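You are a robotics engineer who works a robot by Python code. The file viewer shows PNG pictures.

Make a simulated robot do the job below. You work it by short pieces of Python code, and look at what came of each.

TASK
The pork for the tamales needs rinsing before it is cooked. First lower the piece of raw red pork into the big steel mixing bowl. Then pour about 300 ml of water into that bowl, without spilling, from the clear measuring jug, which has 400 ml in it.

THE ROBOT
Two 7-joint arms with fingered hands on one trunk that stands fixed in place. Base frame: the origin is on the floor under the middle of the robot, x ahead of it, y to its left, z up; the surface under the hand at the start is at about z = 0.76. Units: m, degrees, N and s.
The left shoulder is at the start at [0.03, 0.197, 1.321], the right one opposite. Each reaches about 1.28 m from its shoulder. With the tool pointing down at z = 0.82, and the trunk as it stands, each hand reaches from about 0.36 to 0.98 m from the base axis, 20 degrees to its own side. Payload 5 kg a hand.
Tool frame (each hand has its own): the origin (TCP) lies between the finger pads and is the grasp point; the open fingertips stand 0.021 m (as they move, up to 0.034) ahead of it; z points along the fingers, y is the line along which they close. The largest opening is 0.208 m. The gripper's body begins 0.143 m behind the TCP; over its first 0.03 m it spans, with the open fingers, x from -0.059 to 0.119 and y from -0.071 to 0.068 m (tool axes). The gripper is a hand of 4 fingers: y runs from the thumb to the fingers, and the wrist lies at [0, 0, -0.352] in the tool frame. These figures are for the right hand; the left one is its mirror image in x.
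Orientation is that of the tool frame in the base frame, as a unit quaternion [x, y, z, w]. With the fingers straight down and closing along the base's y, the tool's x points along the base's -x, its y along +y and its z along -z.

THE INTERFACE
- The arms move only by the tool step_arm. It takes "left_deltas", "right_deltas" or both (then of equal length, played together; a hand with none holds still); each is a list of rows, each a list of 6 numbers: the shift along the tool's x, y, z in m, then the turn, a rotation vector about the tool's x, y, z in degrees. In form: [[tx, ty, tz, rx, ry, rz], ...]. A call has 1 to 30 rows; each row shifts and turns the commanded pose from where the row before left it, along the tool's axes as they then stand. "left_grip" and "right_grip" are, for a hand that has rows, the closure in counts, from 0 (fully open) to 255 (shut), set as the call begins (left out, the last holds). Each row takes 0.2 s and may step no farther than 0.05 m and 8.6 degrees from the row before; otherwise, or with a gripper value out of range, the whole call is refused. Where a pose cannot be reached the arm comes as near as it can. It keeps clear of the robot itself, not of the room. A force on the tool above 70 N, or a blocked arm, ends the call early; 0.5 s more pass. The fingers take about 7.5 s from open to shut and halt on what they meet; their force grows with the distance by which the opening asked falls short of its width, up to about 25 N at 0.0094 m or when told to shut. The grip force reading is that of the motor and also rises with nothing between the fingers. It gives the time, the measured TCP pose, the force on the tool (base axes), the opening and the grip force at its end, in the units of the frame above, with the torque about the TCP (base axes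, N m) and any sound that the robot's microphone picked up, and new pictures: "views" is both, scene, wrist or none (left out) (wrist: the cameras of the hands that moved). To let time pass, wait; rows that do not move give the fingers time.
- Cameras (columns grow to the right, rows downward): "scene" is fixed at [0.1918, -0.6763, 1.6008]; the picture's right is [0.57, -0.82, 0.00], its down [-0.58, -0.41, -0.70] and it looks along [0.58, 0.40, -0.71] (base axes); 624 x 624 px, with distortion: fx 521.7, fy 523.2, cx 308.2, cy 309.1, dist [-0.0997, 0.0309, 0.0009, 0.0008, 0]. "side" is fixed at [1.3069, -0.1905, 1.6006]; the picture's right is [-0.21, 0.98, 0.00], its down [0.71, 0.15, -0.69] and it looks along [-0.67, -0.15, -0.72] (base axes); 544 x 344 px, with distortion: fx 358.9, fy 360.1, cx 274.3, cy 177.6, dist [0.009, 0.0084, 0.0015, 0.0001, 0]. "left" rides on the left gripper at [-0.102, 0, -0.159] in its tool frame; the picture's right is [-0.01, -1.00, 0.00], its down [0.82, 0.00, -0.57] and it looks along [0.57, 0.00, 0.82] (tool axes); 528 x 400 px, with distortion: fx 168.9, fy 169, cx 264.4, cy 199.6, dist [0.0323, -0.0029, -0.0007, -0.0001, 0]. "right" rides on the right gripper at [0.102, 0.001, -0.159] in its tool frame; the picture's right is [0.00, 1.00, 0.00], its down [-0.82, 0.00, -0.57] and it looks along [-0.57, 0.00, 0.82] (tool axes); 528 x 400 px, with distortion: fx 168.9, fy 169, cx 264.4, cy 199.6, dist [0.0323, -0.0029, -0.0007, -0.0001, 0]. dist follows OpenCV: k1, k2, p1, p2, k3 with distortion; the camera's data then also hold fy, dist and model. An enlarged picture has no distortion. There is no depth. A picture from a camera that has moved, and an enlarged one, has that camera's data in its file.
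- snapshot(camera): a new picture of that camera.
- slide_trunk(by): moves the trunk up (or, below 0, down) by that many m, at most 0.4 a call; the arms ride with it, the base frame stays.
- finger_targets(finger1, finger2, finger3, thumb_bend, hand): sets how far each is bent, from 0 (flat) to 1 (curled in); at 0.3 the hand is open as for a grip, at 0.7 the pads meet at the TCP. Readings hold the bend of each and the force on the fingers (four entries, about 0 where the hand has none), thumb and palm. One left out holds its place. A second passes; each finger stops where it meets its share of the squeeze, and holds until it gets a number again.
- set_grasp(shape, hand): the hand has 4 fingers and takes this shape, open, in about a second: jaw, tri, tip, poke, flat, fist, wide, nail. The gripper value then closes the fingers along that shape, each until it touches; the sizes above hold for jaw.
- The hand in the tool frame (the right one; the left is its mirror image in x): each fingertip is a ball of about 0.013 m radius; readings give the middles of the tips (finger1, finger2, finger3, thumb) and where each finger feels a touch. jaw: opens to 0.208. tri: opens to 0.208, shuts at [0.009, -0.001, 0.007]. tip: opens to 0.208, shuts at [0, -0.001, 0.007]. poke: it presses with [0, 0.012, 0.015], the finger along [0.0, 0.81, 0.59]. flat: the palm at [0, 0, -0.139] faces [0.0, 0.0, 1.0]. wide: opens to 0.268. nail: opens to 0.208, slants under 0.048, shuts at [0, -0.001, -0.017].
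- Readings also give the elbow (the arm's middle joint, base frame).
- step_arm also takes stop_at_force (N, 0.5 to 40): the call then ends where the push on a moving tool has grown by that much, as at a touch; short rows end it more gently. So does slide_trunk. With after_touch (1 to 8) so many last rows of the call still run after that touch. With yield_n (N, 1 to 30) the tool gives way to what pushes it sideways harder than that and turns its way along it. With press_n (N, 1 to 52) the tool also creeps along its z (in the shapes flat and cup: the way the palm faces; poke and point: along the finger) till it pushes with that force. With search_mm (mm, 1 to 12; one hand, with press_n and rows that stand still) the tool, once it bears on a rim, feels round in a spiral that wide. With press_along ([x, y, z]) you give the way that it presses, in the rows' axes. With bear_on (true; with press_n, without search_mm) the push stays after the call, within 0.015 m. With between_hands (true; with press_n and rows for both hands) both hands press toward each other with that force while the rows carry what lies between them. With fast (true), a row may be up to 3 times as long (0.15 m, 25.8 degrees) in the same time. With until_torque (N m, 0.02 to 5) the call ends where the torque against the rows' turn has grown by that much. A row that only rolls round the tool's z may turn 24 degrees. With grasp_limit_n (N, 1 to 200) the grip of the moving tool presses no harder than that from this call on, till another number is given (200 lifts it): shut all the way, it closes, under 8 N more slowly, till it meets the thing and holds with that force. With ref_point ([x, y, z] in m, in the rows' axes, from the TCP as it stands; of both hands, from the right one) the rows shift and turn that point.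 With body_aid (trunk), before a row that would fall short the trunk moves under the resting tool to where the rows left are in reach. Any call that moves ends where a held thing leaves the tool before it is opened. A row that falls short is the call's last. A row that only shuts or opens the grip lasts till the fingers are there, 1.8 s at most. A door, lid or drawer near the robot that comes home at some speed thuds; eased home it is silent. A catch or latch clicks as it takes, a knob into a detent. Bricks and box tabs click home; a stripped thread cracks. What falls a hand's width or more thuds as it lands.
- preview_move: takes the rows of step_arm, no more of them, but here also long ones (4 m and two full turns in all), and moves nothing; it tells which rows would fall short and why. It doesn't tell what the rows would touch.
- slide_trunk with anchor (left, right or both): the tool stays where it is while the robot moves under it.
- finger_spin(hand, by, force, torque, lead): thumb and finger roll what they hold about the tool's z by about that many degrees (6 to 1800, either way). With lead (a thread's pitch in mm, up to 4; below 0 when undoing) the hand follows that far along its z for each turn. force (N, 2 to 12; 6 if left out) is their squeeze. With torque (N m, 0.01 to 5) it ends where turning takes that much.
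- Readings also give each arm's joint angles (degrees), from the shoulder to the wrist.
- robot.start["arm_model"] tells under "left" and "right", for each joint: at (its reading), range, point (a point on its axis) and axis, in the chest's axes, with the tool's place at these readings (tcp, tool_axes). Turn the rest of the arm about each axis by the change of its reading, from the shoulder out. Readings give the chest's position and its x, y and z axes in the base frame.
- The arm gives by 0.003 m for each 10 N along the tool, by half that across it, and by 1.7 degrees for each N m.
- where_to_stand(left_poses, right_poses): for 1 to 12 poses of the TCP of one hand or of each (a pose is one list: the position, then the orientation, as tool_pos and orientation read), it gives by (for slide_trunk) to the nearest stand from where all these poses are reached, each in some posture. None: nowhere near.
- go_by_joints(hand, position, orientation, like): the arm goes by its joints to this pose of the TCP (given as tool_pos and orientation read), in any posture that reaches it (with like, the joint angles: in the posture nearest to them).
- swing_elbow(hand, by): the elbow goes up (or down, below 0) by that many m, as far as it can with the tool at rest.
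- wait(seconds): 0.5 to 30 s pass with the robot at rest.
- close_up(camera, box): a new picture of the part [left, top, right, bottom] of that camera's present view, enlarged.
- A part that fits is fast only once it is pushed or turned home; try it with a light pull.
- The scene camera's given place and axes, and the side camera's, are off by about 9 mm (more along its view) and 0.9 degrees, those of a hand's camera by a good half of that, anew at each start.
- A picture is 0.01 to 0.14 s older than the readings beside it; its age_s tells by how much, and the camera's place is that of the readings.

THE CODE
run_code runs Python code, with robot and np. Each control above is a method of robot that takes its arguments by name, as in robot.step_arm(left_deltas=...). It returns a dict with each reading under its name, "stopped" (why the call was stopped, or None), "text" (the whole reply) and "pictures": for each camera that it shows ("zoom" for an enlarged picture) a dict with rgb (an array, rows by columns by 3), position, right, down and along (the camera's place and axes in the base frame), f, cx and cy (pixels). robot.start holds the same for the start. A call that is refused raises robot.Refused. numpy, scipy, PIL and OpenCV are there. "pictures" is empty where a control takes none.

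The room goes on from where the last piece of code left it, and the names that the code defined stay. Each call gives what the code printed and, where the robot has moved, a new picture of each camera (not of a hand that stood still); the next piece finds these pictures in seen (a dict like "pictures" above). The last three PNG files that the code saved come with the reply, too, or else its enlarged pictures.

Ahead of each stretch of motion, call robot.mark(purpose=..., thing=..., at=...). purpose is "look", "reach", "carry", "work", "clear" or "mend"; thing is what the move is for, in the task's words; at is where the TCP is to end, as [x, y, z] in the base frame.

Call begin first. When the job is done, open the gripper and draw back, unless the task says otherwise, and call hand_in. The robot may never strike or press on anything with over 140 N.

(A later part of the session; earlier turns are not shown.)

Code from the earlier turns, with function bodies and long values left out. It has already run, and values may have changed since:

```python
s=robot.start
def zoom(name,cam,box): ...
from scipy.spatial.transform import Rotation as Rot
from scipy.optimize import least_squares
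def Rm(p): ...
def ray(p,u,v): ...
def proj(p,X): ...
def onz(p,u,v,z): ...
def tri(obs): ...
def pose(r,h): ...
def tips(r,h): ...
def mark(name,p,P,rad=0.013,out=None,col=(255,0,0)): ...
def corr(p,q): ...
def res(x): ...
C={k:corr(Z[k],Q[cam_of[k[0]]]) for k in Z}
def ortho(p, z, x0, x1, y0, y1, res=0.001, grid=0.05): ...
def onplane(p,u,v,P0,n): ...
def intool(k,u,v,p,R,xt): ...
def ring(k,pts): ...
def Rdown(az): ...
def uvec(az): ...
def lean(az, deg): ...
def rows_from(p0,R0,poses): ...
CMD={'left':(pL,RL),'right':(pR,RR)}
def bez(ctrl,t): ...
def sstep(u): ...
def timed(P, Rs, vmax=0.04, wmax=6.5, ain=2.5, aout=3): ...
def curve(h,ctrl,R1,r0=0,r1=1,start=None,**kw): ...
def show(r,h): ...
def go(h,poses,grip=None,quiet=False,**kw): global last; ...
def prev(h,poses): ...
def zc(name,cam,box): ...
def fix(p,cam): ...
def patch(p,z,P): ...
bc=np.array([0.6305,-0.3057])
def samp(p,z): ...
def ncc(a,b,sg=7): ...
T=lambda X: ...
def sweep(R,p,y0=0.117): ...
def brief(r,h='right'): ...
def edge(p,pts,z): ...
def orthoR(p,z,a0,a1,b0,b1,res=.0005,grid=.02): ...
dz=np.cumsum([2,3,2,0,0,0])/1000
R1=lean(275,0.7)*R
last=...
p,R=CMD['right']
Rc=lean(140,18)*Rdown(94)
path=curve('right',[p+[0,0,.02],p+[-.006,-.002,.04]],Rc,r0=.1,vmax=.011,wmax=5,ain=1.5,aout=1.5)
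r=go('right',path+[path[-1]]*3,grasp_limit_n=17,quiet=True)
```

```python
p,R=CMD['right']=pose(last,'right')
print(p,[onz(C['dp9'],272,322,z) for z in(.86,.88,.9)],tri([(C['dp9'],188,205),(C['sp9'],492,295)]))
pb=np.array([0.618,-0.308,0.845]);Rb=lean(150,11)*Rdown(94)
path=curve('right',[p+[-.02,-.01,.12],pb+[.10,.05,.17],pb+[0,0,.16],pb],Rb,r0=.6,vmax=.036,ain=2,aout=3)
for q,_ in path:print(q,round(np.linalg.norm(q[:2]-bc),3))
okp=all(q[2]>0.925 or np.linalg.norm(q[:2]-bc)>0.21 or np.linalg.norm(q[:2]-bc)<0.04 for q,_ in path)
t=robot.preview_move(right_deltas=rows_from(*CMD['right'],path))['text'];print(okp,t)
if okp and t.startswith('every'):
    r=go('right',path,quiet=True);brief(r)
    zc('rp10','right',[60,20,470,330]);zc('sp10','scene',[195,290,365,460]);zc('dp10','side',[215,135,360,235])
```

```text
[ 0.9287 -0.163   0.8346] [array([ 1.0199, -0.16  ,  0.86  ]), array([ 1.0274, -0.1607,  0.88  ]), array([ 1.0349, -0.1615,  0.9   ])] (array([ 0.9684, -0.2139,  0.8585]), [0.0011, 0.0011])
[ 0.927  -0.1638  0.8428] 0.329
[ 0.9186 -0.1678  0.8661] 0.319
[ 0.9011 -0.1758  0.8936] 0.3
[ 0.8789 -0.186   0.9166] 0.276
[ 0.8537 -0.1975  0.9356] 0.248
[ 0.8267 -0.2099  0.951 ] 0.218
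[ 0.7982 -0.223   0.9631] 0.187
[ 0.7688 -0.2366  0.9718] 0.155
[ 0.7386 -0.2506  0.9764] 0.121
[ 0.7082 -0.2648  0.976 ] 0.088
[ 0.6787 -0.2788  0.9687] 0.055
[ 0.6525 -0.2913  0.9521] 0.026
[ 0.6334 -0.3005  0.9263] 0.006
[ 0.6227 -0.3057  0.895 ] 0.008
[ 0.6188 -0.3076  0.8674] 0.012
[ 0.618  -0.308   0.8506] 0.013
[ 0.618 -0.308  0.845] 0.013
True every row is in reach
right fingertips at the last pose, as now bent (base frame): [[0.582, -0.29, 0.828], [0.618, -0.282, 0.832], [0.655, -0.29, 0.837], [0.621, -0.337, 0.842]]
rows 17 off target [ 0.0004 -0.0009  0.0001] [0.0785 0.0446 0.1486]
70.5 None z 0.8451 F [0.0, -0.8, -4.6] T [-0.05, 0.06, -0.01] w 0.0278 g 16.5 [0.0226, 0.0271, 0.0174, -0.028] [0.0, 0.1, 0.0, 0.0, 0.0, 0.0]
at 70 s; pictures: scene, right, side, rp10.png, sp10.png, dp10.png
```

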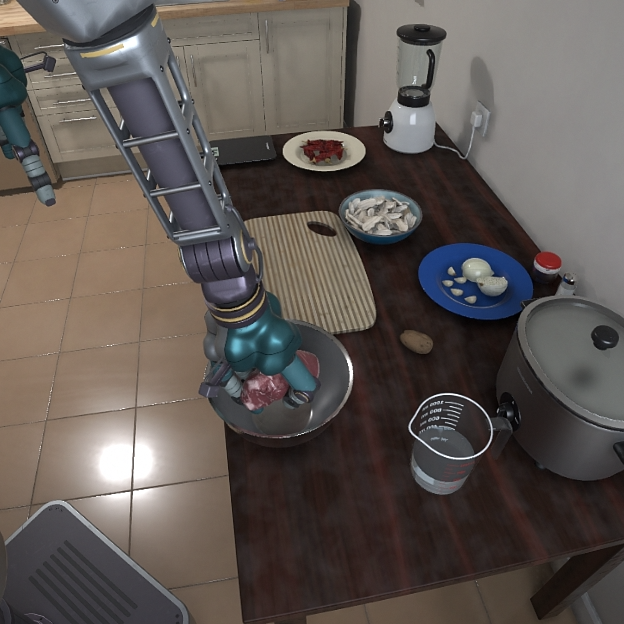

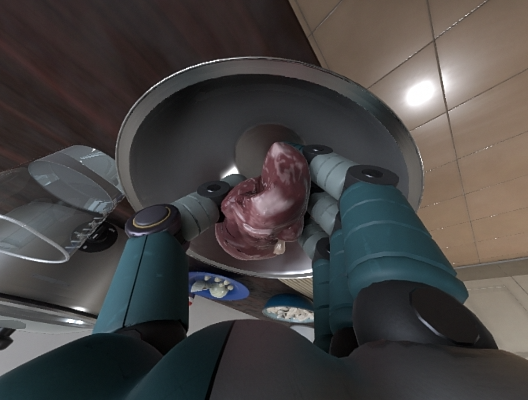

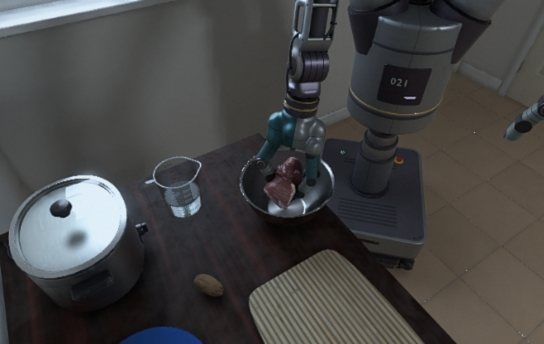

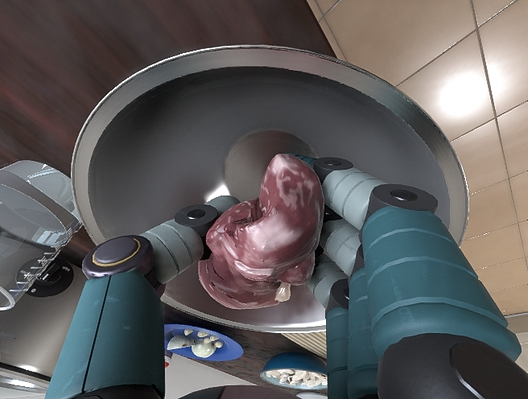

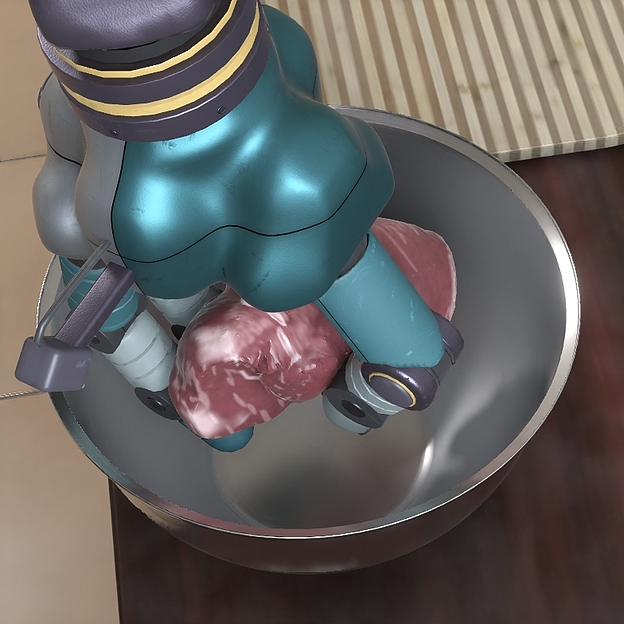

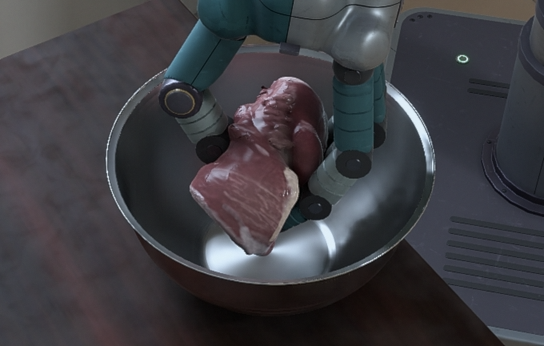

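```python
def Rq(q):return Rot.from_quat(q)
R5=Rq([-0.036,0.999,0.013,0.016]);R6=lean(95,1)*R5;R8=lean(275,.7)*R6
J={}
for k,p,R,f,t in(('sp5',[.9346,-.1645,.7965],R5,[(83,190),(80,277),(112,317)],[(527,299),(530,392),(535,425)]),
                 ('sp6',[.934,-.162,.7938],R6,[(93,208),(119,305),(170,348)],[(507,300),(464,365),(467,398)]),
                 ('sp8',[.934,-.162,.7935],R8,[(130,240),(178,340),(250,380)],[(477,308),(407,348),(385,368)])):
    a=[intool(k,u,v,np.array(p),R,xt)[1:] for (u,v),xt in zip(f,(.054,.054,.037))]
    b=[intool(k,u,v,np.array(p),R,xt)[1:] for (u,v),xt in zip(t,(.021,.018,0))]
    print(k,'f',a,'t',b);J[k]=(a,b)
# outer silhouette of the bowl against a sphere
for k,pts in {'sb':[(320,537),(230,521),(430,505),(500,447),(150,480)],'db':[(150,287),(200,315),(350,315),(400,275)],'rb':[(78,250),(100,180),(150,118)]}.items():
    print(k,[round(float(np.linalg.norm(np.cross(ray(C[k],u,v)[1],np.r_[bc,.868]-C[k]['position']))),4) for u,v in pts])
```

```text
sp5 f [array([ 0.0945, -0.0786]), array([ 0.1008, -0.025 ]), array([0.0981, 0.0126])] t [array([-0.1001, -0.0805]), array([-0.103 , -0.0251]), array([-0.0983,  0.014 ])]
sp6 f [array([ 0.0859, -0.0753]), array([ 0.0776, -0.0223]), array([0.0645, 0.0125])] t [array([-0.0952, -0.0773]), array([-0.0746, -0.0273]), array([-0.0671,  0.0124])]
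sp8 f [array([ 0.0689, -0.0642]), array([ 0.0476, -0.0148]), array([0.0222, 0.0123])] t [array([-0.0808, -0.0678]), array([-0.0466, -0.0252]), array([-0.0258,  0.0131])]
sb [0.1187, 0.1171, 0.1189, 0.1193, 0.1187]
db [0.1221, 0.1181, 0.121, 0.1212]
rb [0.1186, 0.1183, 0.1199]
at 70 s; pictures: none, as the robot has not moved
```

```python
p,R=CMD['right']=pose(last,'right')
Ru=Rdown(94);p1=np.array([.628,-.306,.791])
r=go('right',curve('right',[p1+[0,0,.02],p1],Ru,r1=.8,vmax=.011,wmax=3.5,ain=1.5,aout=2.5),quiet=True);brief(r)
robot.mark(purpose='clear',thing='piece of raw red pork',at=[0.63,-0.306,0.96])
p2=np.array([.630,-.306,.801])
r=go('right',[(p1+(p2-p1)*u,Ru) for u in np.linspace(0.04,1,10)**1.3],grip=165,quiet=True);brief(r)
zc('rp11','right',[60,20,470,330]);zc('sp11','scene',[195,290,365,460]);zc('dp11','side',[215,135,360,235])
```

```text
rows 8 off target [-0.0008 -0.0003 -0.0009] [ 0.2411 -0.3357  0.1276]
72.5 None z 0.7901 F [-2.3, -0.4, -2.3] T [-0.01, -0.11, -0.05] w 0.0276 g 16.9 [0.0226, 0.0271, 0.0151, -0.028] [0.0, 0.1, 0.0, 0.0, 0.1, 0.1]
rows 10 off target [-0.0007 -0.0004 -0.0022] [ 0.2371 -0.2211  0.1276]
75.6 None z 0.7988 F [-0.8, 1.6, -3.0] T [0.0, 0.05, -0.01] w 0.0746 g 3.2 [0.0487, 0.0557, 0.0525, -0.0521] [0.0, 0.0, 0.0, 0.0, 2.3, 0.0]
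at 76 s; pictures: scene, right, side, rp11.png, sp11.png, dp11.png
```

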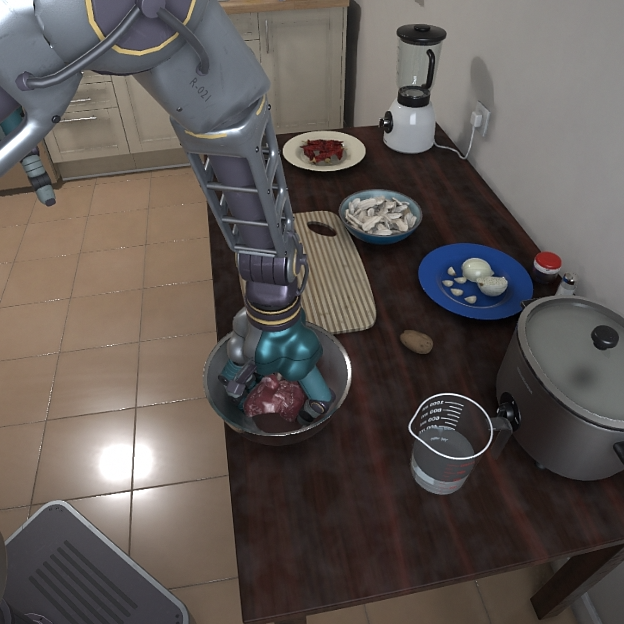

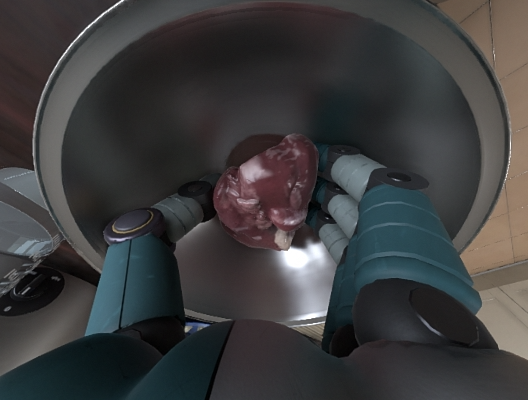

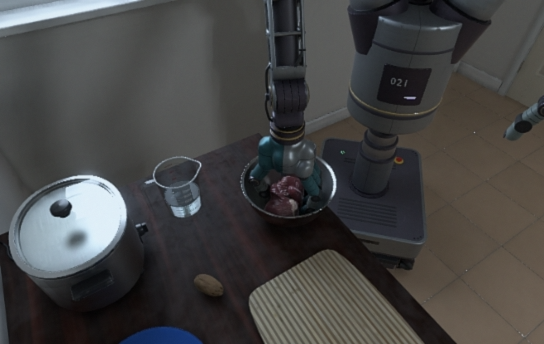

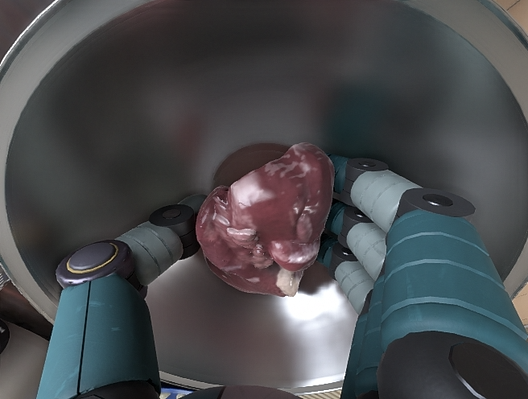

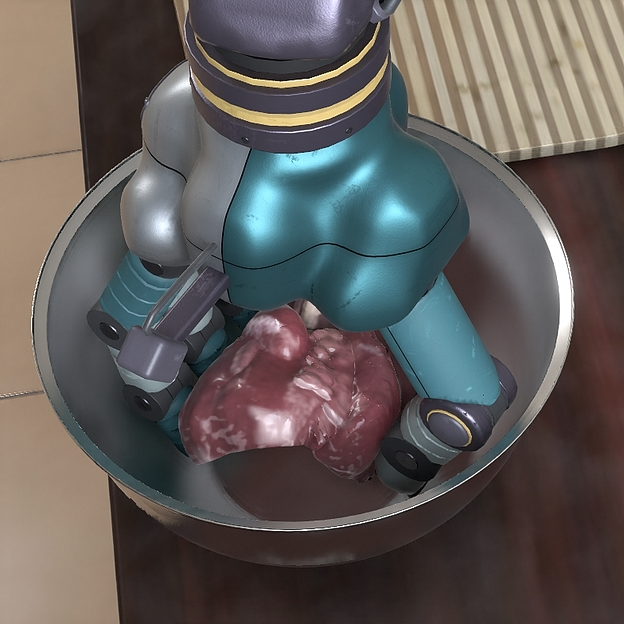

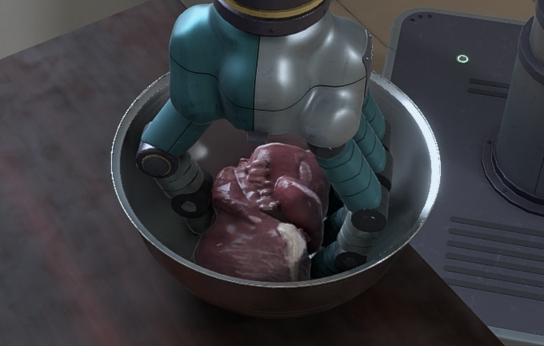

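```python
print(last.get('right_touch'))
p,R=CMD['right']=pose(last,'right')
p2=np.array([.633,-.302,.832])
r=go('right',[(p+(p2-p)*u,Ru) for u in np.linspace(0.16,1,9)],grip=108,quiet=True);brief(r);print(r.get('right_touch'))
zc('rp12','right',[60,20,470,330]);zc('sp12','scene',[195,290,365,460]);zc('dp12','side',[215,135,360,235])
```

```text
[None, None, None, [0.01, -0.0568, 0.0243]]
rows 9 off target [0.0009 0.0004 0.0007] [-0.004   0.1146 -0.2161]
78.5 None z 0.8327 F [-0.8, 0.6, 0.1] T [0.02, -0.01, -0.04] w 0.1181 g 0.1 [0.0737, 0.072, 0.0722, -0.0743] [0.0, 0.1, 0.1, 0.1, 0.0, 0.1]
None
at 79 s; pictures: scene, right, side, rp12.png, sp12.png, dp12.png
```

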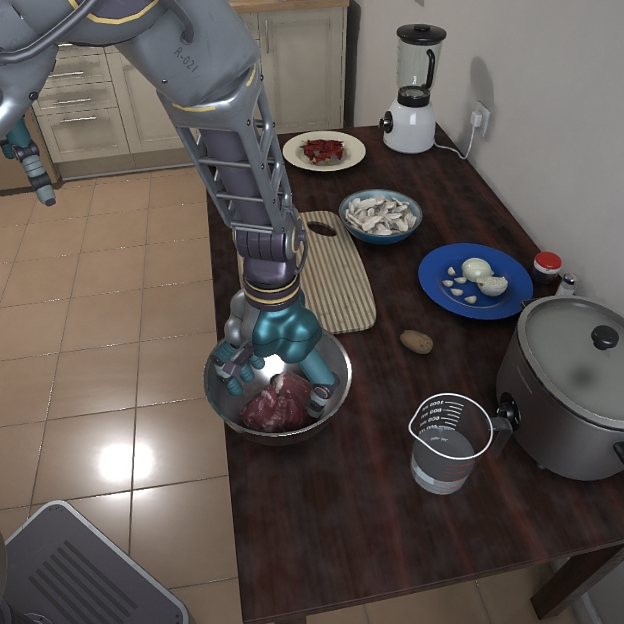

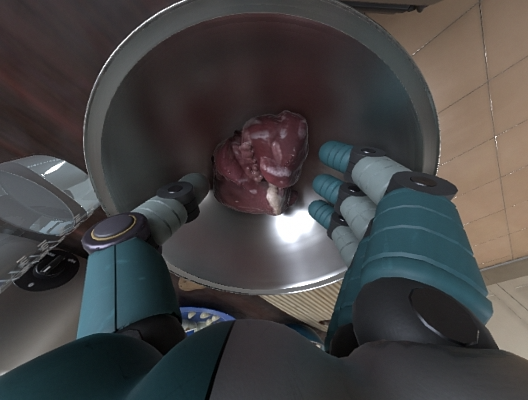

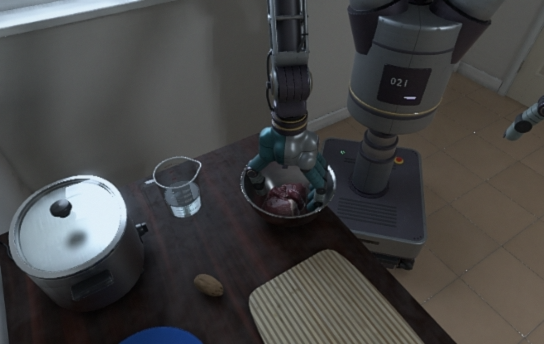

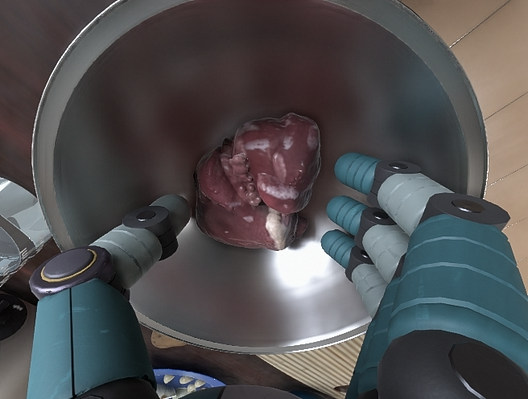

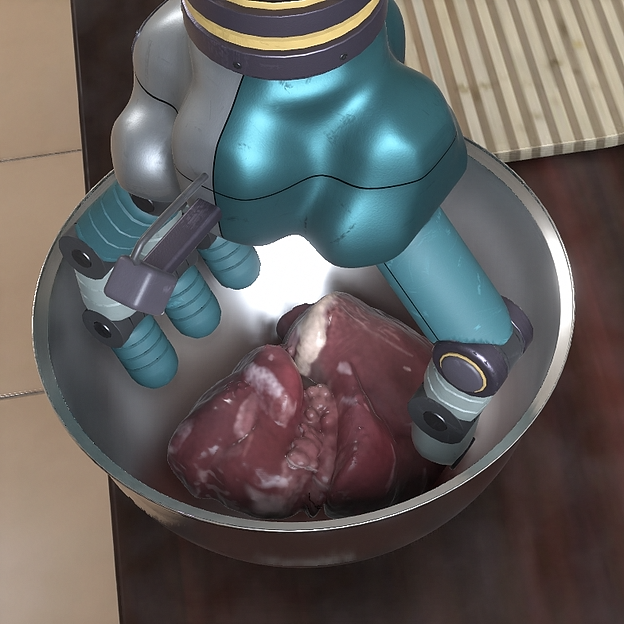

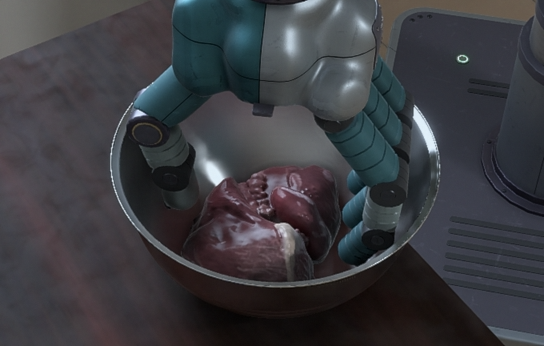

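```python
show(last,'right')
# jug volume against tilt
hh,ss=np.meshgrid(np.arange(.00025,.141,.0005),np.arange(-.07,.07,.0005),indexing='ij')
rr=.0468+.075*hh;wd=2*np.sqrt(np.clip(rr**2-ss**2,0,None))
def vol(th,ls,lh=.141):
    t=np.radians(th);return (wd*((hh-lh)*np.cos(t)-(ss-ls)*np.sin(t)<0)).sum()*.0005**2*1e6
for th in range(44,84,3):print(th,round(vol(th,.069)),round(vol(th,.0575)))
AM=s['arm_model']['right']
def fk(q):
    R=Rot.identity();t=np.zeros(3);pts=[]
    for i in range(7):
        a=np.array(AM['axis'][i]);c=np.array(AM['point'][i]);pts.append(R.apply(c)+t)
        Ri=Rot.from_rotvec(a*np.radians(q[i]-AM['at'][i]));t=t+R.apply(c-Ri.apply(c));R=R*Ri
    o=np.array(last['chest position'])
    return R.apply(AM['tcp'])+t+o,R*Rot.from_matrix(np.array(AM['tool_axes']).T),np.array(pts)+o
def ik(q0,p,R):
    def f(q):
        a,b,_=fk(q);return np.r_[(a-p)*1000,(b*R.inv()).as_rotvec()*300,(q-q0)*.05]
    return least_squares(f,q0).x
jc3=np.array([.6879,-.6036,.757])
def jug_hand(leanj,zg,az=129.5):return np.r_[jc3[:2],zg],lean(az+180,leanj)*Rdown(az-90)
pj,Rj=jug_hand(15,.853)
lip0=np.r_[jc3[:2],.903]+.070*uvec(129.5);lip_t=Rj.inv().apply(lip0-pj)
bc=np.array([.632,-.303])
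for paz in(130,110,90):
    q=ik(np.array(last['right_joint angles']),pj+[0,0,.12],Rj);q=ik(q,pj,Rj);print('paz',paz,'grasp',q.round())
    for u,th in((.2,0),(.4,5),(.6,15),(.8,28),(1,42),(1,52),(1,62),(1,70),(1,78)):
        az=129.5+(paz-129.5)*u
        R=lean(az,th)*Rot.from_euler('z',az-129.5,degrees=True)*Rj
        lip=lip0+(np.r_[bc,.95]-.035*uvec(paz)-lip0)*u+[0,0,.08*np.sin(np.pi*u)]
        q=ik(q,lip-R.apply(lip_t),R);print('   ',th,q.round(),fk(q)[2][3].round(2))
```

```text
t 78.5 stopped None
   right_tool_pos [0.6339, -0.3016, 0.8327]
   right_orientation [-0.033, 0.999, 0.0, -0.001]
   right_contact_force [-0.8, 0.6, 0.1]
   right_wrist_torque [0.02, -0.01, -0.04]
   right_width 0.1181
   right_grasp_force 0.1
   right_shape jaw
   right_bend [0.47, 0.47, 0.47, 0.48]
   right_finger forces [0.0, 0.1, 0.1, 0.1, 0.0, 0.1]
   right_fingertips [[0.0372, 0.0737, 0.007], [0.001, 0.072, 0.0078], [-0.0371, 0.0722, 0.0084], [0.0004, -0.0743, 0.0053]]
   right_joint angles [10.2, 47.8, -4.3, 106.1, -38.6, 26.7, -71.9]
   right_elbow [0.4083, -0.3646, 1.5697]
   right joints allow a turn about the tool's z of [330.0, -120.0]
   chest position [0.0044, -0.0008, 1.3189]
44 591 689
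47 531 638
50 466 583
53 397 522
56 328 455
59 264 389
62 205 326
65 152 266
68 105 210
71 66 159
74 34 113
77 11 72
80 1 38
83 0 12
paz 130 grasp [ 35.  64.   0.  50. -13.  71. -68.]
    0 [ 31.  56.   0.  59. -13.  69. -64.] [ 0.39 -0.48  1.46]
    5 [ 27.  48.  -1.  72. -15.  62. -58.] [ 0.37 -0.45  1.53]
    15 [ 19.  41.  -4.  86. -21.  48. -48.] [ 0.35 -0.42  1.6 ]
    28 [  3.  38. -17. 101. -33.  30. -29.] [ 0.35 -0.34  1.64]
    42 [-27.  51. -48. 112. -31.   8. -14.] [ 0.39 -0.15  1.64]
    52 [-41.  63. -62. 118. -24.  -3.  -9.] [ 0.38 -0.02  1.6 ]
    62 [-50.  77. -69. 123. -14. -11.  -5.] [0.36 0.09 1.52]
    70 [-56.  88. -72. 125.  -7. -14.  -2.] [0.33 0.16 1.45]
    78 [-61. 100. -73. 127.   1. -14.   2.] [0.29 0.2  1.37]
paz 110 grasp [ 35.  64.   0.  50. -13.  71. -68.]
    0 [ 32.  55.   0.  61. -12.  68. -61.] [ 0.38 -0.48  1.47]
    5 [ 27.  46.  -2.  74. -13.  59. -53.] [ 0.36 -0.46  1.54]
    15 [ 18.  39.  -8.  89. -19.  46. -39.] [ 0.35 -0.41  1.61]
    28 [ -1.  38. -23. 102. -30.  31. -16.] [ 0.35 -0.33  1.65]
    42 [-27.  51. -47. 111. -33.  18.   6.] [ 0.39 -0.15  1.63]
    52 [-39.  62. -58. 114. -32.  13.  15.] [ 0.39 -0.03  1.6 ]
    62 [-48.  74. -65. 116. -29.  11.  22.] [0.37 0.07 1.54]
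    70 [-54.  84. -68. 117. -27.  12.  28.] [0.34 0.13 1.48]
    78 [-58.  93. -69. 116. -25.  14.  32.] [0.32 0.18 1.41]
paz 90 grasp [ 35.  64.   0.  50. -13.  71. -68.]
    0 [ 33.  54.  -0.  62. -11.  67. -58.] [ 0.38 -0.49  1.48]
    5 [ 28.  45.  -3.  77. -11.  57. -47.] [ 0.35 -0.46  1.56]
    15 [ 17.  37. -11.  92. -17.  44. -29.] [ 0.34 -0.41  1.62]
    28 [ -4.  38. -28. 104. -27.  32.  -3.] [ 0.35 -0.31  1.65]
    42 [-25.  51. -44. 108. -30.  29.  21.] [ 0.39 -0.16  1.63]
    52 [-34.  58. -51. 109. -32.  31.  29.] [ 0.4  -0.07  1.61]
    62 [-40.  67. -55. 108. -33.  34.  36.] [ 0.39 -0.    1.57]
    70 [-44.  73. -57. 107. -33.  38.  40.] [0.39 0.05 1.53]
    78 [-47.  80. -57. 105. -33.  43.  44.] [0.38 0.09 1.49]
at 79 s; pictures: none, as the robot has not moved
```

```python
p,R=CMD['right']=pose(last,'right')
pj,Rj=jug_hand(15,.851)
path=curve('right',[p+[0,0,.12],p+[0,0,.20],pj+[0,0,.22],pj+[0,0,.12],pj],Rj,r0=.15,r1=.8,vmax=.036,ain=1.5,aout=5)
for q,Rr in path:print(q,round(np.linalg.norm(q[:2]-bc),3),round(np.linalg.norm(q[:2]-jc3[:2]),3))
t=robot.preview_move(right_deltas=rows_from(*CMD['right'],path))['text'];print(len(path),t)
def hand_pts(p,R,y):
    P=[[xt,yy,zz] for xt in(-.037,0,.037) for yy,zz in((y,.01),(.033+.72*y,-.023),(.09,-.077))]+[[0,-y,.01],[0,-.025-.78*y,-.025],[0,-.097,-.078]]
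    return p+R.apply(P)
def ring_d(P,c,r,z):return np.hypot(np.linalg.norm(P[:,:2]-c,axis=1)-r,P[:,2]-z).min()
cl=[(ring_d(hand_pts(q,Rr,min(.096,.073+.0028*i)),bc,.125,.884),ring_d(hand_pts(q,Rr,.096),jc3[:2],.059,.903)) for i,(q,Rr) in enumerate(path)]
print(np.array(cl).T)
if t.startswith('every') and np.min(cl)>0.024:
    robot.mark(purpose='reach',thing='clear measuring jug',at=list(map(float,pj)))
    r=go('right',path,grip=55)
    zc('rj2','right',[110,60,420,300]);zc('sj2','scene',[370,340,540,510]);zc('dj2','side',[110,110,250,230])
```

```text
[ 0.6339 -0.3016  0.844 ] 0.002 0.307
[ 0.6341 -0.3029  0.8779] 0.002 0.305
[ 0.6352 -0.309   0.9111] 0.007 0.299
[ 0.6377 -0.3226  0.9419] 0.02 0.285
[ 0.6415 -0.3443  0.9676] 0.042 0.263
[ 0.6463 -0.3707  0.9864] 0.069 0.237
[ 0.6508 -0.3959  0.9981] 0.095 0.211
[ 0.6551 -0.4202  1.0054] 0.12 0.186
[ 0.6595 -0.4445  1.0098] 0.144 0.162
[ 0.6639 -0.4694  1.0113] 0.169 0.136
[ 0.6687 -0.4959  1.0096] 0.196 0.109
[ 0.674  -0.5257  1.0028] 0.227 0.079
[ 0.6793 -0.5557  0.9881] 0.257 0.049
[ 0.6836 -0.5798  0.9649] 0.282 0.024
[ 0.6864 -0.595   0.9349] 0.297 0.009
[ 0.6875 -0.6014  0.9052] 0.303 0.002
[ 0.6878 -0.6032  0.8815] 0.305 0.0
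[ 0.6879 -0.6036  0.8646] 0.306 0.0
[ 0.6879 -0.6036  0.8544] 0.306 0.0
[ 0.6879 -0.6036  0.851 ] 0.306 0.0
20 every row is in reach
right fingertips at the last pose, as now bent (base frame): [[0.72, -0.528, 0.852], [0.742, -0.556, 0.843], [0.765, -0.584, 0.833], [0.629, -0.651, 0.846]]
[[0.0344 0.0336 0.0437 0.0532 0.0726 0.0951 0.1146 0.1138 0.1137 0.1169
  0.1203 0.1213 0.12   0.1185 0.1136 0.1099 0.1097 0.1117 0.114  0.1149]
 [0.1526 0.1474 0.1452 0.1349 0.1239 0.1144 0.1085 0.1051 0.1031 0.1012
  0.0981 0.0914 0.0785 0.0594 0.04   0.0368 0.041  0.0435 0.042  0.04  ]]
rows 20 off target [-0.001   0.0002 -0.001 ] [ 0.2607  0.0076 -0.2738]
t 83.6 stopped None
   right_tool_pos [0.6869, -0.6034, 0.85]
   right_orientation [0.425, 0.896, 0.058, -0.119]
   right_contact_force [1.0, 0.4, 1.0]
   right_wrist_torque [0.02, -0.01, -0.03]
   right_width 0.1629
   right_grasp_force 0.0
   right_shape jaw
   right_bend [0.39, 0.39, 0.39, 0.39]
   right_finger forces [0.0, 0.0, 0.0, 0.0, 0.1, 0.0]
   right_fingertips [[0.0367, 0.0941, 0.0081], [0.0, 0.0945, 0.0081], [-0.0374, 0.0931, 0.009], [0.0001, -0.0971, 0.0061]]
   right_joint angles [33.3, 62.0, -3.1, 52.1, -9.9, 69.2, -68.8]
   right_elbow [0.3976, -0.494, 1.4119]
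   right joints allow a turn about the tool's z of [260.0, -110.0]
   chest position [0.0051, -0.0018, 1.3189]
at 84 s; pictures: scene, right, side, rj2.png, sj2.png, dj2.png
```

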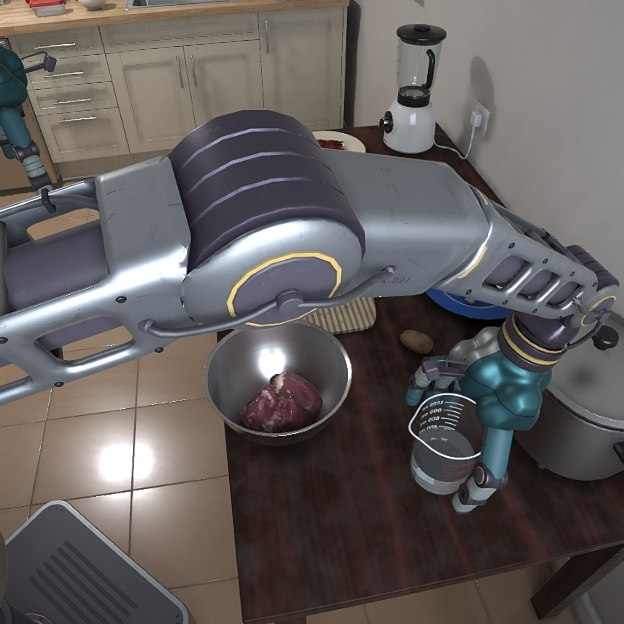

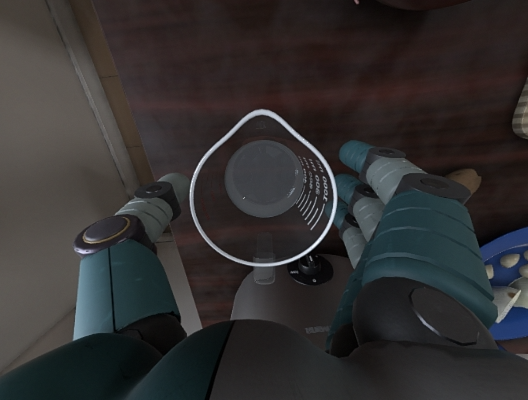

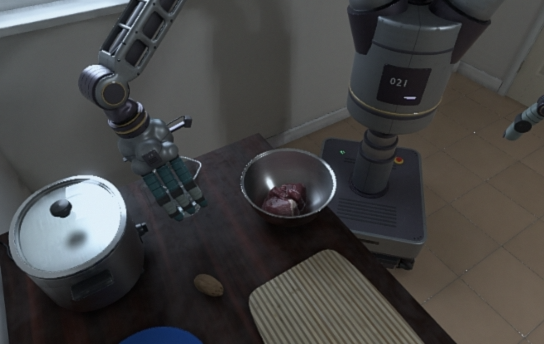

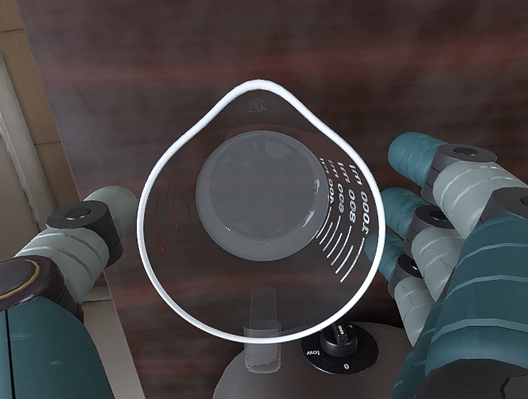

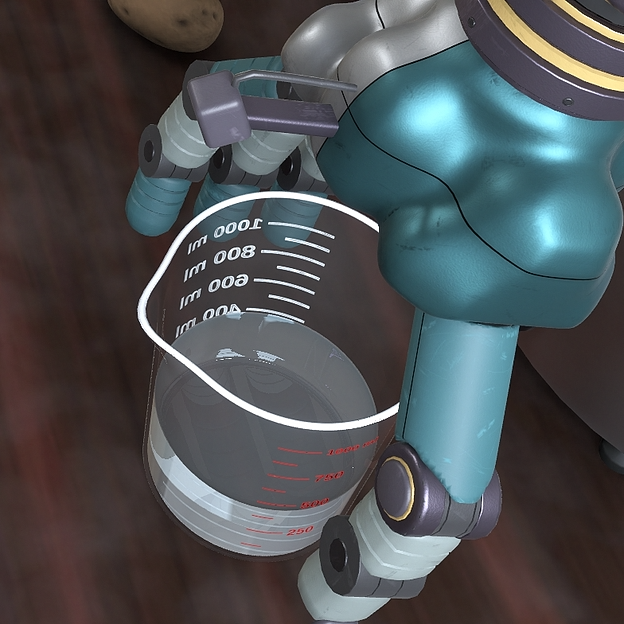

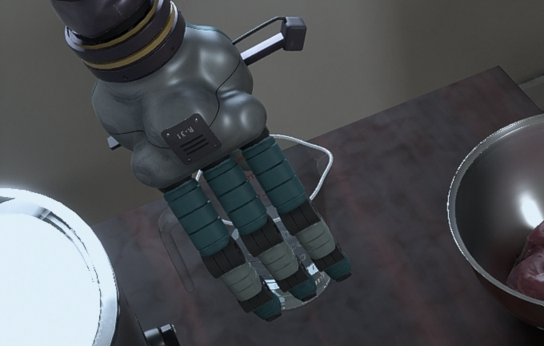

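```python
P=np.array([onz(C['rj2'],u,v,.903) for u,v in[(141,225),(150,180),(175,145),(160,290),(205,328),(262,340),(320,326),(365,283),(381,225),(370,180),(345,148)]])[:,:2]
q=least_squares(lambda q:np.linalg.norm(P-q[:2],axis=1)-q[2],[.68,-.6,.06]);print(q.x,onz(C['rj2'],258,83,.903))
p,R=CMD['right']=pose(last,'right')
r=go('right',[(p,R)]*11,grip=255,grasp_limit_n=22,quiet=True);brief(r)
for i in range(4):
    if r['right_grasp_force']>20:break
    r=last=robot.wait(seconds=0.5);brief(r)
show(r,'right')
zc('rj3','right',[110,60,420,300]);zc('sj3','scene',[370,340,540,510])
```

```text
[ 0.6863 -0.6003  0.0573] [ 0.6426 -0.5472  0.903 ]
rows 11 off target [ 0.      0.0003 -0.0004] [ 0.1026 -0.0487 -0.0136]
88.8 None z 0.8496 F [0.37, 0.39, 0.03] T [0.01, -0.04, -0.05] w 0.0976 g 21.8 [0.0555, 0.0692, 0.0586, -0.0648] [6.3, 7.1, 7.1, 0.0, 21.1, 0.0]
t 88.8 stopped None
   right_tool_pos [0.6869, -0.6031, 0.8496]
   right_orientation [0.425, 0.896, 0.059, -0.119]
   right_contact_force [-0.1, 0.3, 0.5]
   right_mean force [0.37, 0.39, 0.03]
   right_wrist_torque [0.01, -0.04, -0.05]
   right_width 0.0976
   right_grasp_force 21.8
   right_shape jaw
   right_bend [0.53, 0.49, 0.52, 0.51]
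   right_finger forces [6.3, 7.1, 7.1, 0.0, 21.1, 0.0]
   right_fingertips [[0.0373, 0.0555, 0.0075], [-0.0002, 0.0692, 0.0074], [-0.0372, 0.0586, 0.0078], [-0.0002, -0.0648, 0.0051]]
   right_touch [[0.0311, 0.0473, 0.0056], [-0.0024, 0.0592, 0.0071], [-0.0313, 0.0498, 0.0086], [-0.0014, -0.053, 0.0038]]
   right_joint angles [33.4, 61.9, -3.1, 52.2, -9.8, 69.2, -68.8]
   right_elbow [0.3966, -0.4917, 1.4108]
   right joints allow a turn about the tool's z of [260.0, -110.0]
   chest position [0.0052, -0.0018, 1.3189]
at 89 s; pictures: scene, right, side, rj3.png, sj3.png
```

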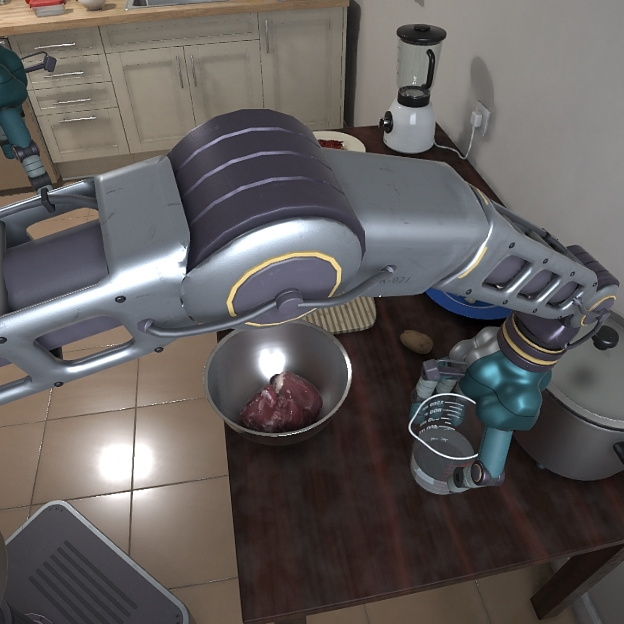

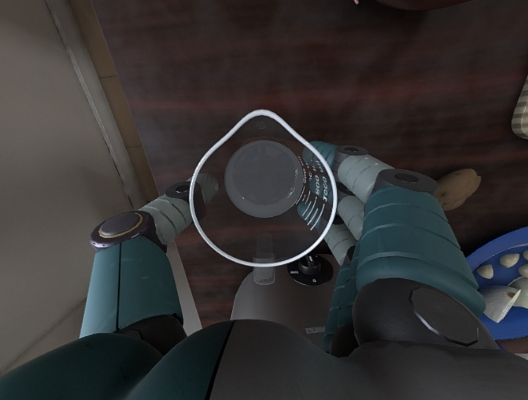

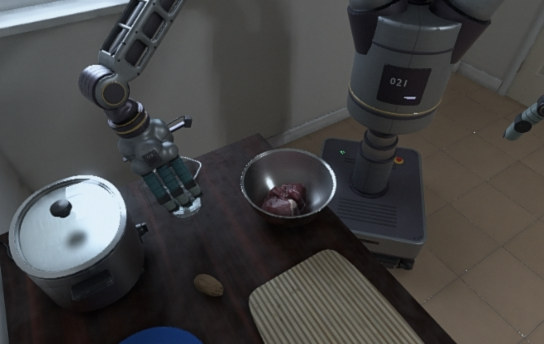

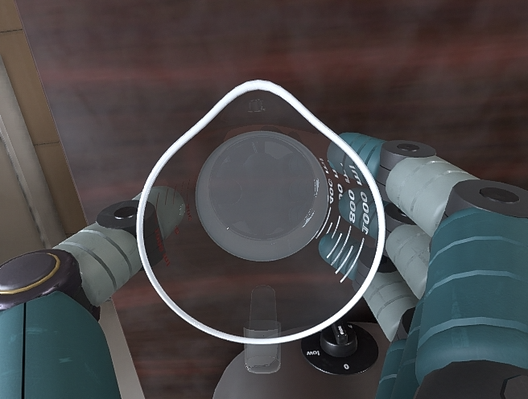

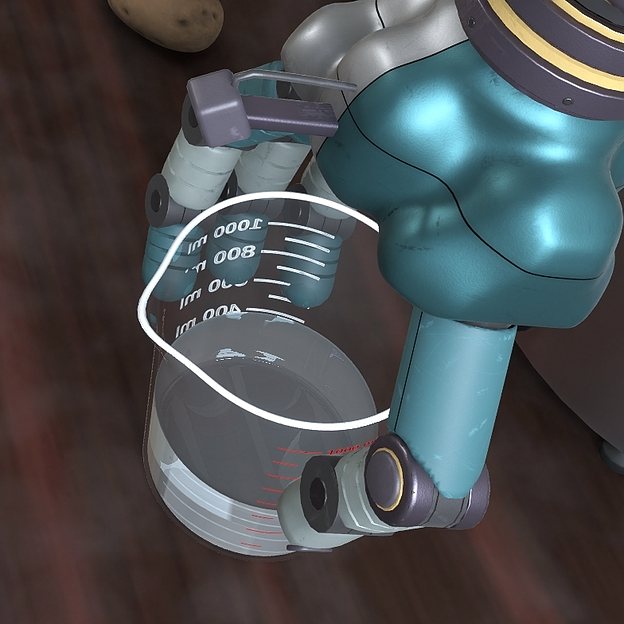

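```python
pj0,Rj0=CMD['right']=pose(last,'right')
jc3=np.array([.6872,-.6025,.757]);lip0=np.r_[jc3[:2],.903]+.0695*uvec(129.5)
def Jrot(az,th):return lean(az,th)*Rot.from_euler('z',az-129.5,degrees=True)
def from_lip(L,az,th):
    Jr=Jrot(az,th);return L-Jr.apply(lip0-pj0),Jr*Rj0
JP=np.array([jc3+[0,0,h]+(.051+.07*h)*uvec(a) for h in np.linspace(0,.146,25) for a in range(0,360,10)]+[lip0])
JPt=Rj0.inv().apply(JP-pj0)
CAMt=np.array([[.102+a,b,-.159+c] for a in(-.025,.025) for b in(-.025,.025) for c in(-.025,.02)])
def bowl_d(P):
    rho=np.linalg.norm(P[:,:2]-bc,axis=1);d=np.hypot(rho-.125,P[:,2]-.884)-.005
    e=np.where(P[:,2]<.884,np.abs(np.hypot(rho,P[:,2]-.868)-.119),1)
    return min(d.min(),e.min())
def clear(p,R):
    P=p+R.apply(JPt)
    return round(float(bowl_d(P)),3),round(float(P[:,2].min()-.757),3),round(float(min(bowl_d(hand_pts(p,R,.062))-.02,bowl_d(p+R.apply(CAMt)))),3)
robot.mark(purpose='carry',thing='clear measuring jug',at=list(map(float,from_lip(np.r_[bc,.965]-.05*uvec(122),122,42)[0])))
path=curve('right',[pj0+[0,0,.03],pj0+[-.002,.006,.06]],Rj0,vmax=.014,ain=2.5,aout=2.5)
r=go('right',path,quiet=True);brief(r)
r=last=robot.wait(seconds=2.0);brief(r)
zc('rj4','right',[110,60,420,300]);zc('sj4','scene',[370,310,570,510]);zc('sb4','scene',[195,300,365,470])
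```

```text
rows 7 off target [ 0.0005 -0.0002  0.0004] [-0.1781  0.0839  0.2326]
90.5 None z 0.91 F [-0.7, -0.3, -5.1] T [0.0, 0.04, 0.03] w 0.0974 g 22.3 [0.0555, 0.0692, 0.0588, -0.0648] [6.4, 7.1, 7.0, 0.1, 21.4, 0.1]
92.5 None z 0.9096 F [0.08, 0.06, -5.47] T [0.03, 0.01, -0.05] w 0.0974 g 22.2 [0.0555, 0.0692, 0.0588, -0.0648] [6.3, 7.1, 7.0, 0.0, 21.5, 0.0]
at 93 s; pictures: scene, right, side, rj4.png, sj4.png, sb4.png
```

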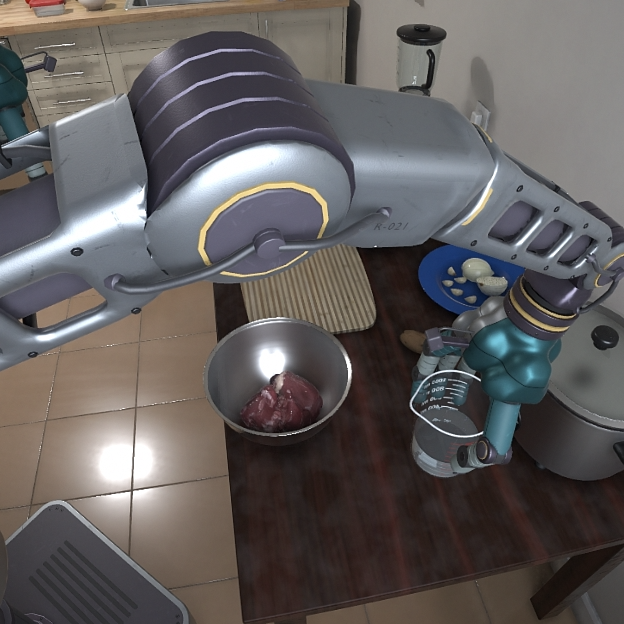

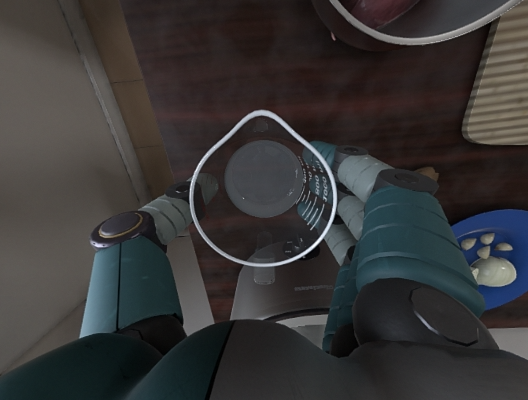

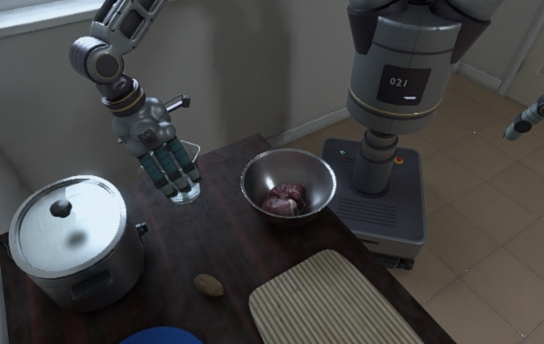

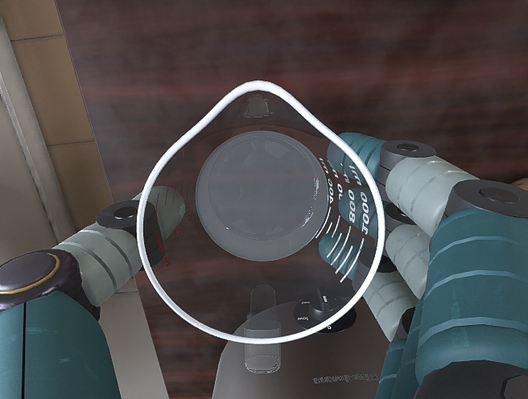

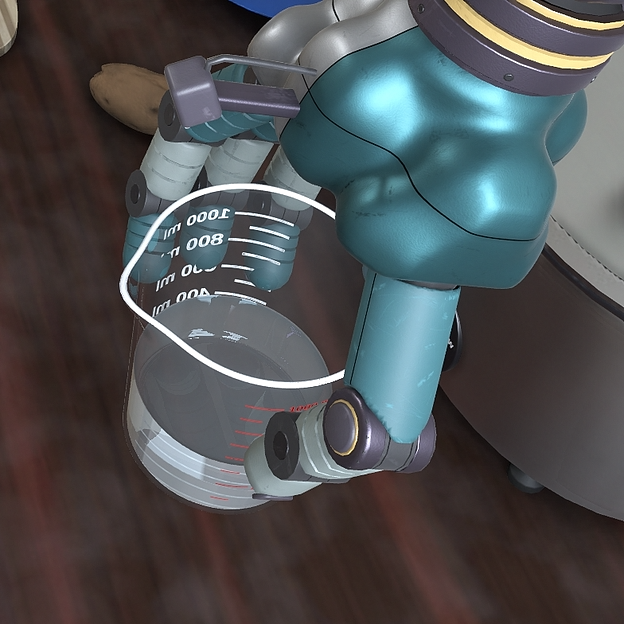

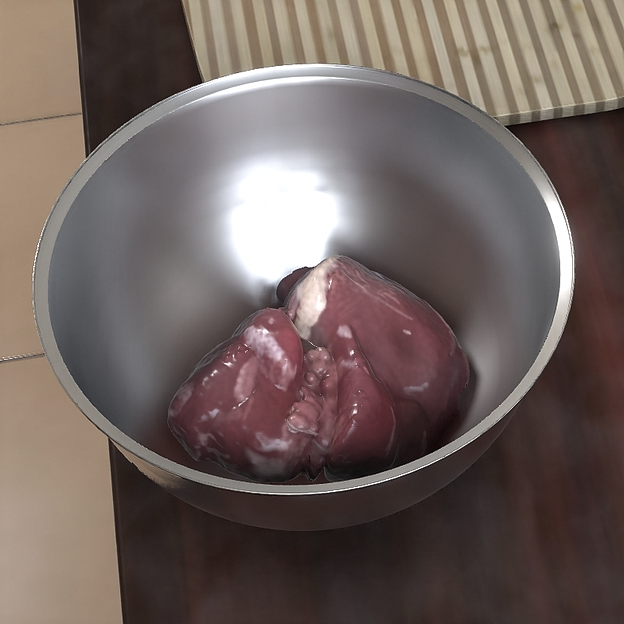

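```python
bc=np.array([.632,-.302]);PAZ=122
p,R=CMD['right']=pose(last,'right')
L0=lip0+(p-pj0);L1=np.r_[bc,.968]-.048*uvec(PAZ)
t=np.linspace(0,1,300);Ls=bez([L0,L0+[0,.04,.035],L1+[.02,-.06,.035],L1],t)
def dense(Ls,azs,ths):
    ps=[from_lip(L,a,th) for L,a,th in zip(Ls,azs,ths)];return np.array([q[0] for q in ps]),Rot.concatenate([q[1] for q in ps])
path=timed(*dense(Ls,129.5+(PAZ-129.5)*sstep(t),42*t**1.4),vmax=.022,wmax=3.2,ain=3,aout=5)
cl=np.array([clear(*q) for q in path]);print(cl.T)
def pour_lip(th):return np.r_[bc,np.interp(th,[42,52,62,75],[.968,.945,.928,.918])]-np.interp(th,[42,52,75],[.048,.040,.036])*uvec(PAZ)
more=[from_lip(pour_lip(th),PAZ,th) for th in(47,52,57,62,67,72,78)]
print([clear(*q) for q in more])
tx=robot.preview_move(right_deltas=rows_from(*CMD['right'],path+more))['text'];print(len(path),tx)
def jug_state(r):
    p,R=pose(r,'right');Jr=R*Rj0.inv();u=Jr.apply([0,0,1])
    return round(float(np.degrees(np.arccos(u[2]))),2),round(float(np.degrees(np.arctan2(u[1],u[0]))),1),p+Jr.apply(lip0-pj0)
if tx.startswith('every') and cl.min()>0.012:
    r=go('right',path,quiet=True);show(r,'right');print(jug_state(r))
    r=last=robot.wait(seconds=1.5);brief(r)
    zc('rj5','right',[110,40,420,300]);zc('sj5','scene',[195,260,445,470]);zc('dj5','side',[180,110,360,240])
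```

```text
[[0.112 0.105 0.095 0.084 0.075 0.066 0.059 0.052 0.045 0.039 0.033 0.028
  0.022 0.018 0.014 0.012 0.011 0.01 ]
 [0.062 0.069 0.077 0.085 0.091 0.095 0.099 0.103 0.105 0.108 0.11  0.111
  0.113 0.114 0.114 0.115 0.115 0.115]
 [0.091 0.086 0.079 0.073 0.068 0.064 0.061 0.058 0.055 0.053 0.051 0.049
  0.047 0.044 0.043 0.042 0.041 0.041]]
[(0.009, 0.113, 0.035), (0.006, 0.113, 0.029), (0.008, 0.115, 0.026), (0.008, 0.119, 0.023), (0.013, 0.127, 0.024), (0.017, 0.136, 0.026), (0.025, 0.149, 0.03)]
18 every row is in reach
right fingertips at the last pose, as now bent (base frame): [[0.728, -0.351, 0.939], [0.748, -0.358, 0.972], [0.749, -0.379, 1.005], [0.634, -0.429, 0.972]]
at 93 s; pictures: scene, side
```

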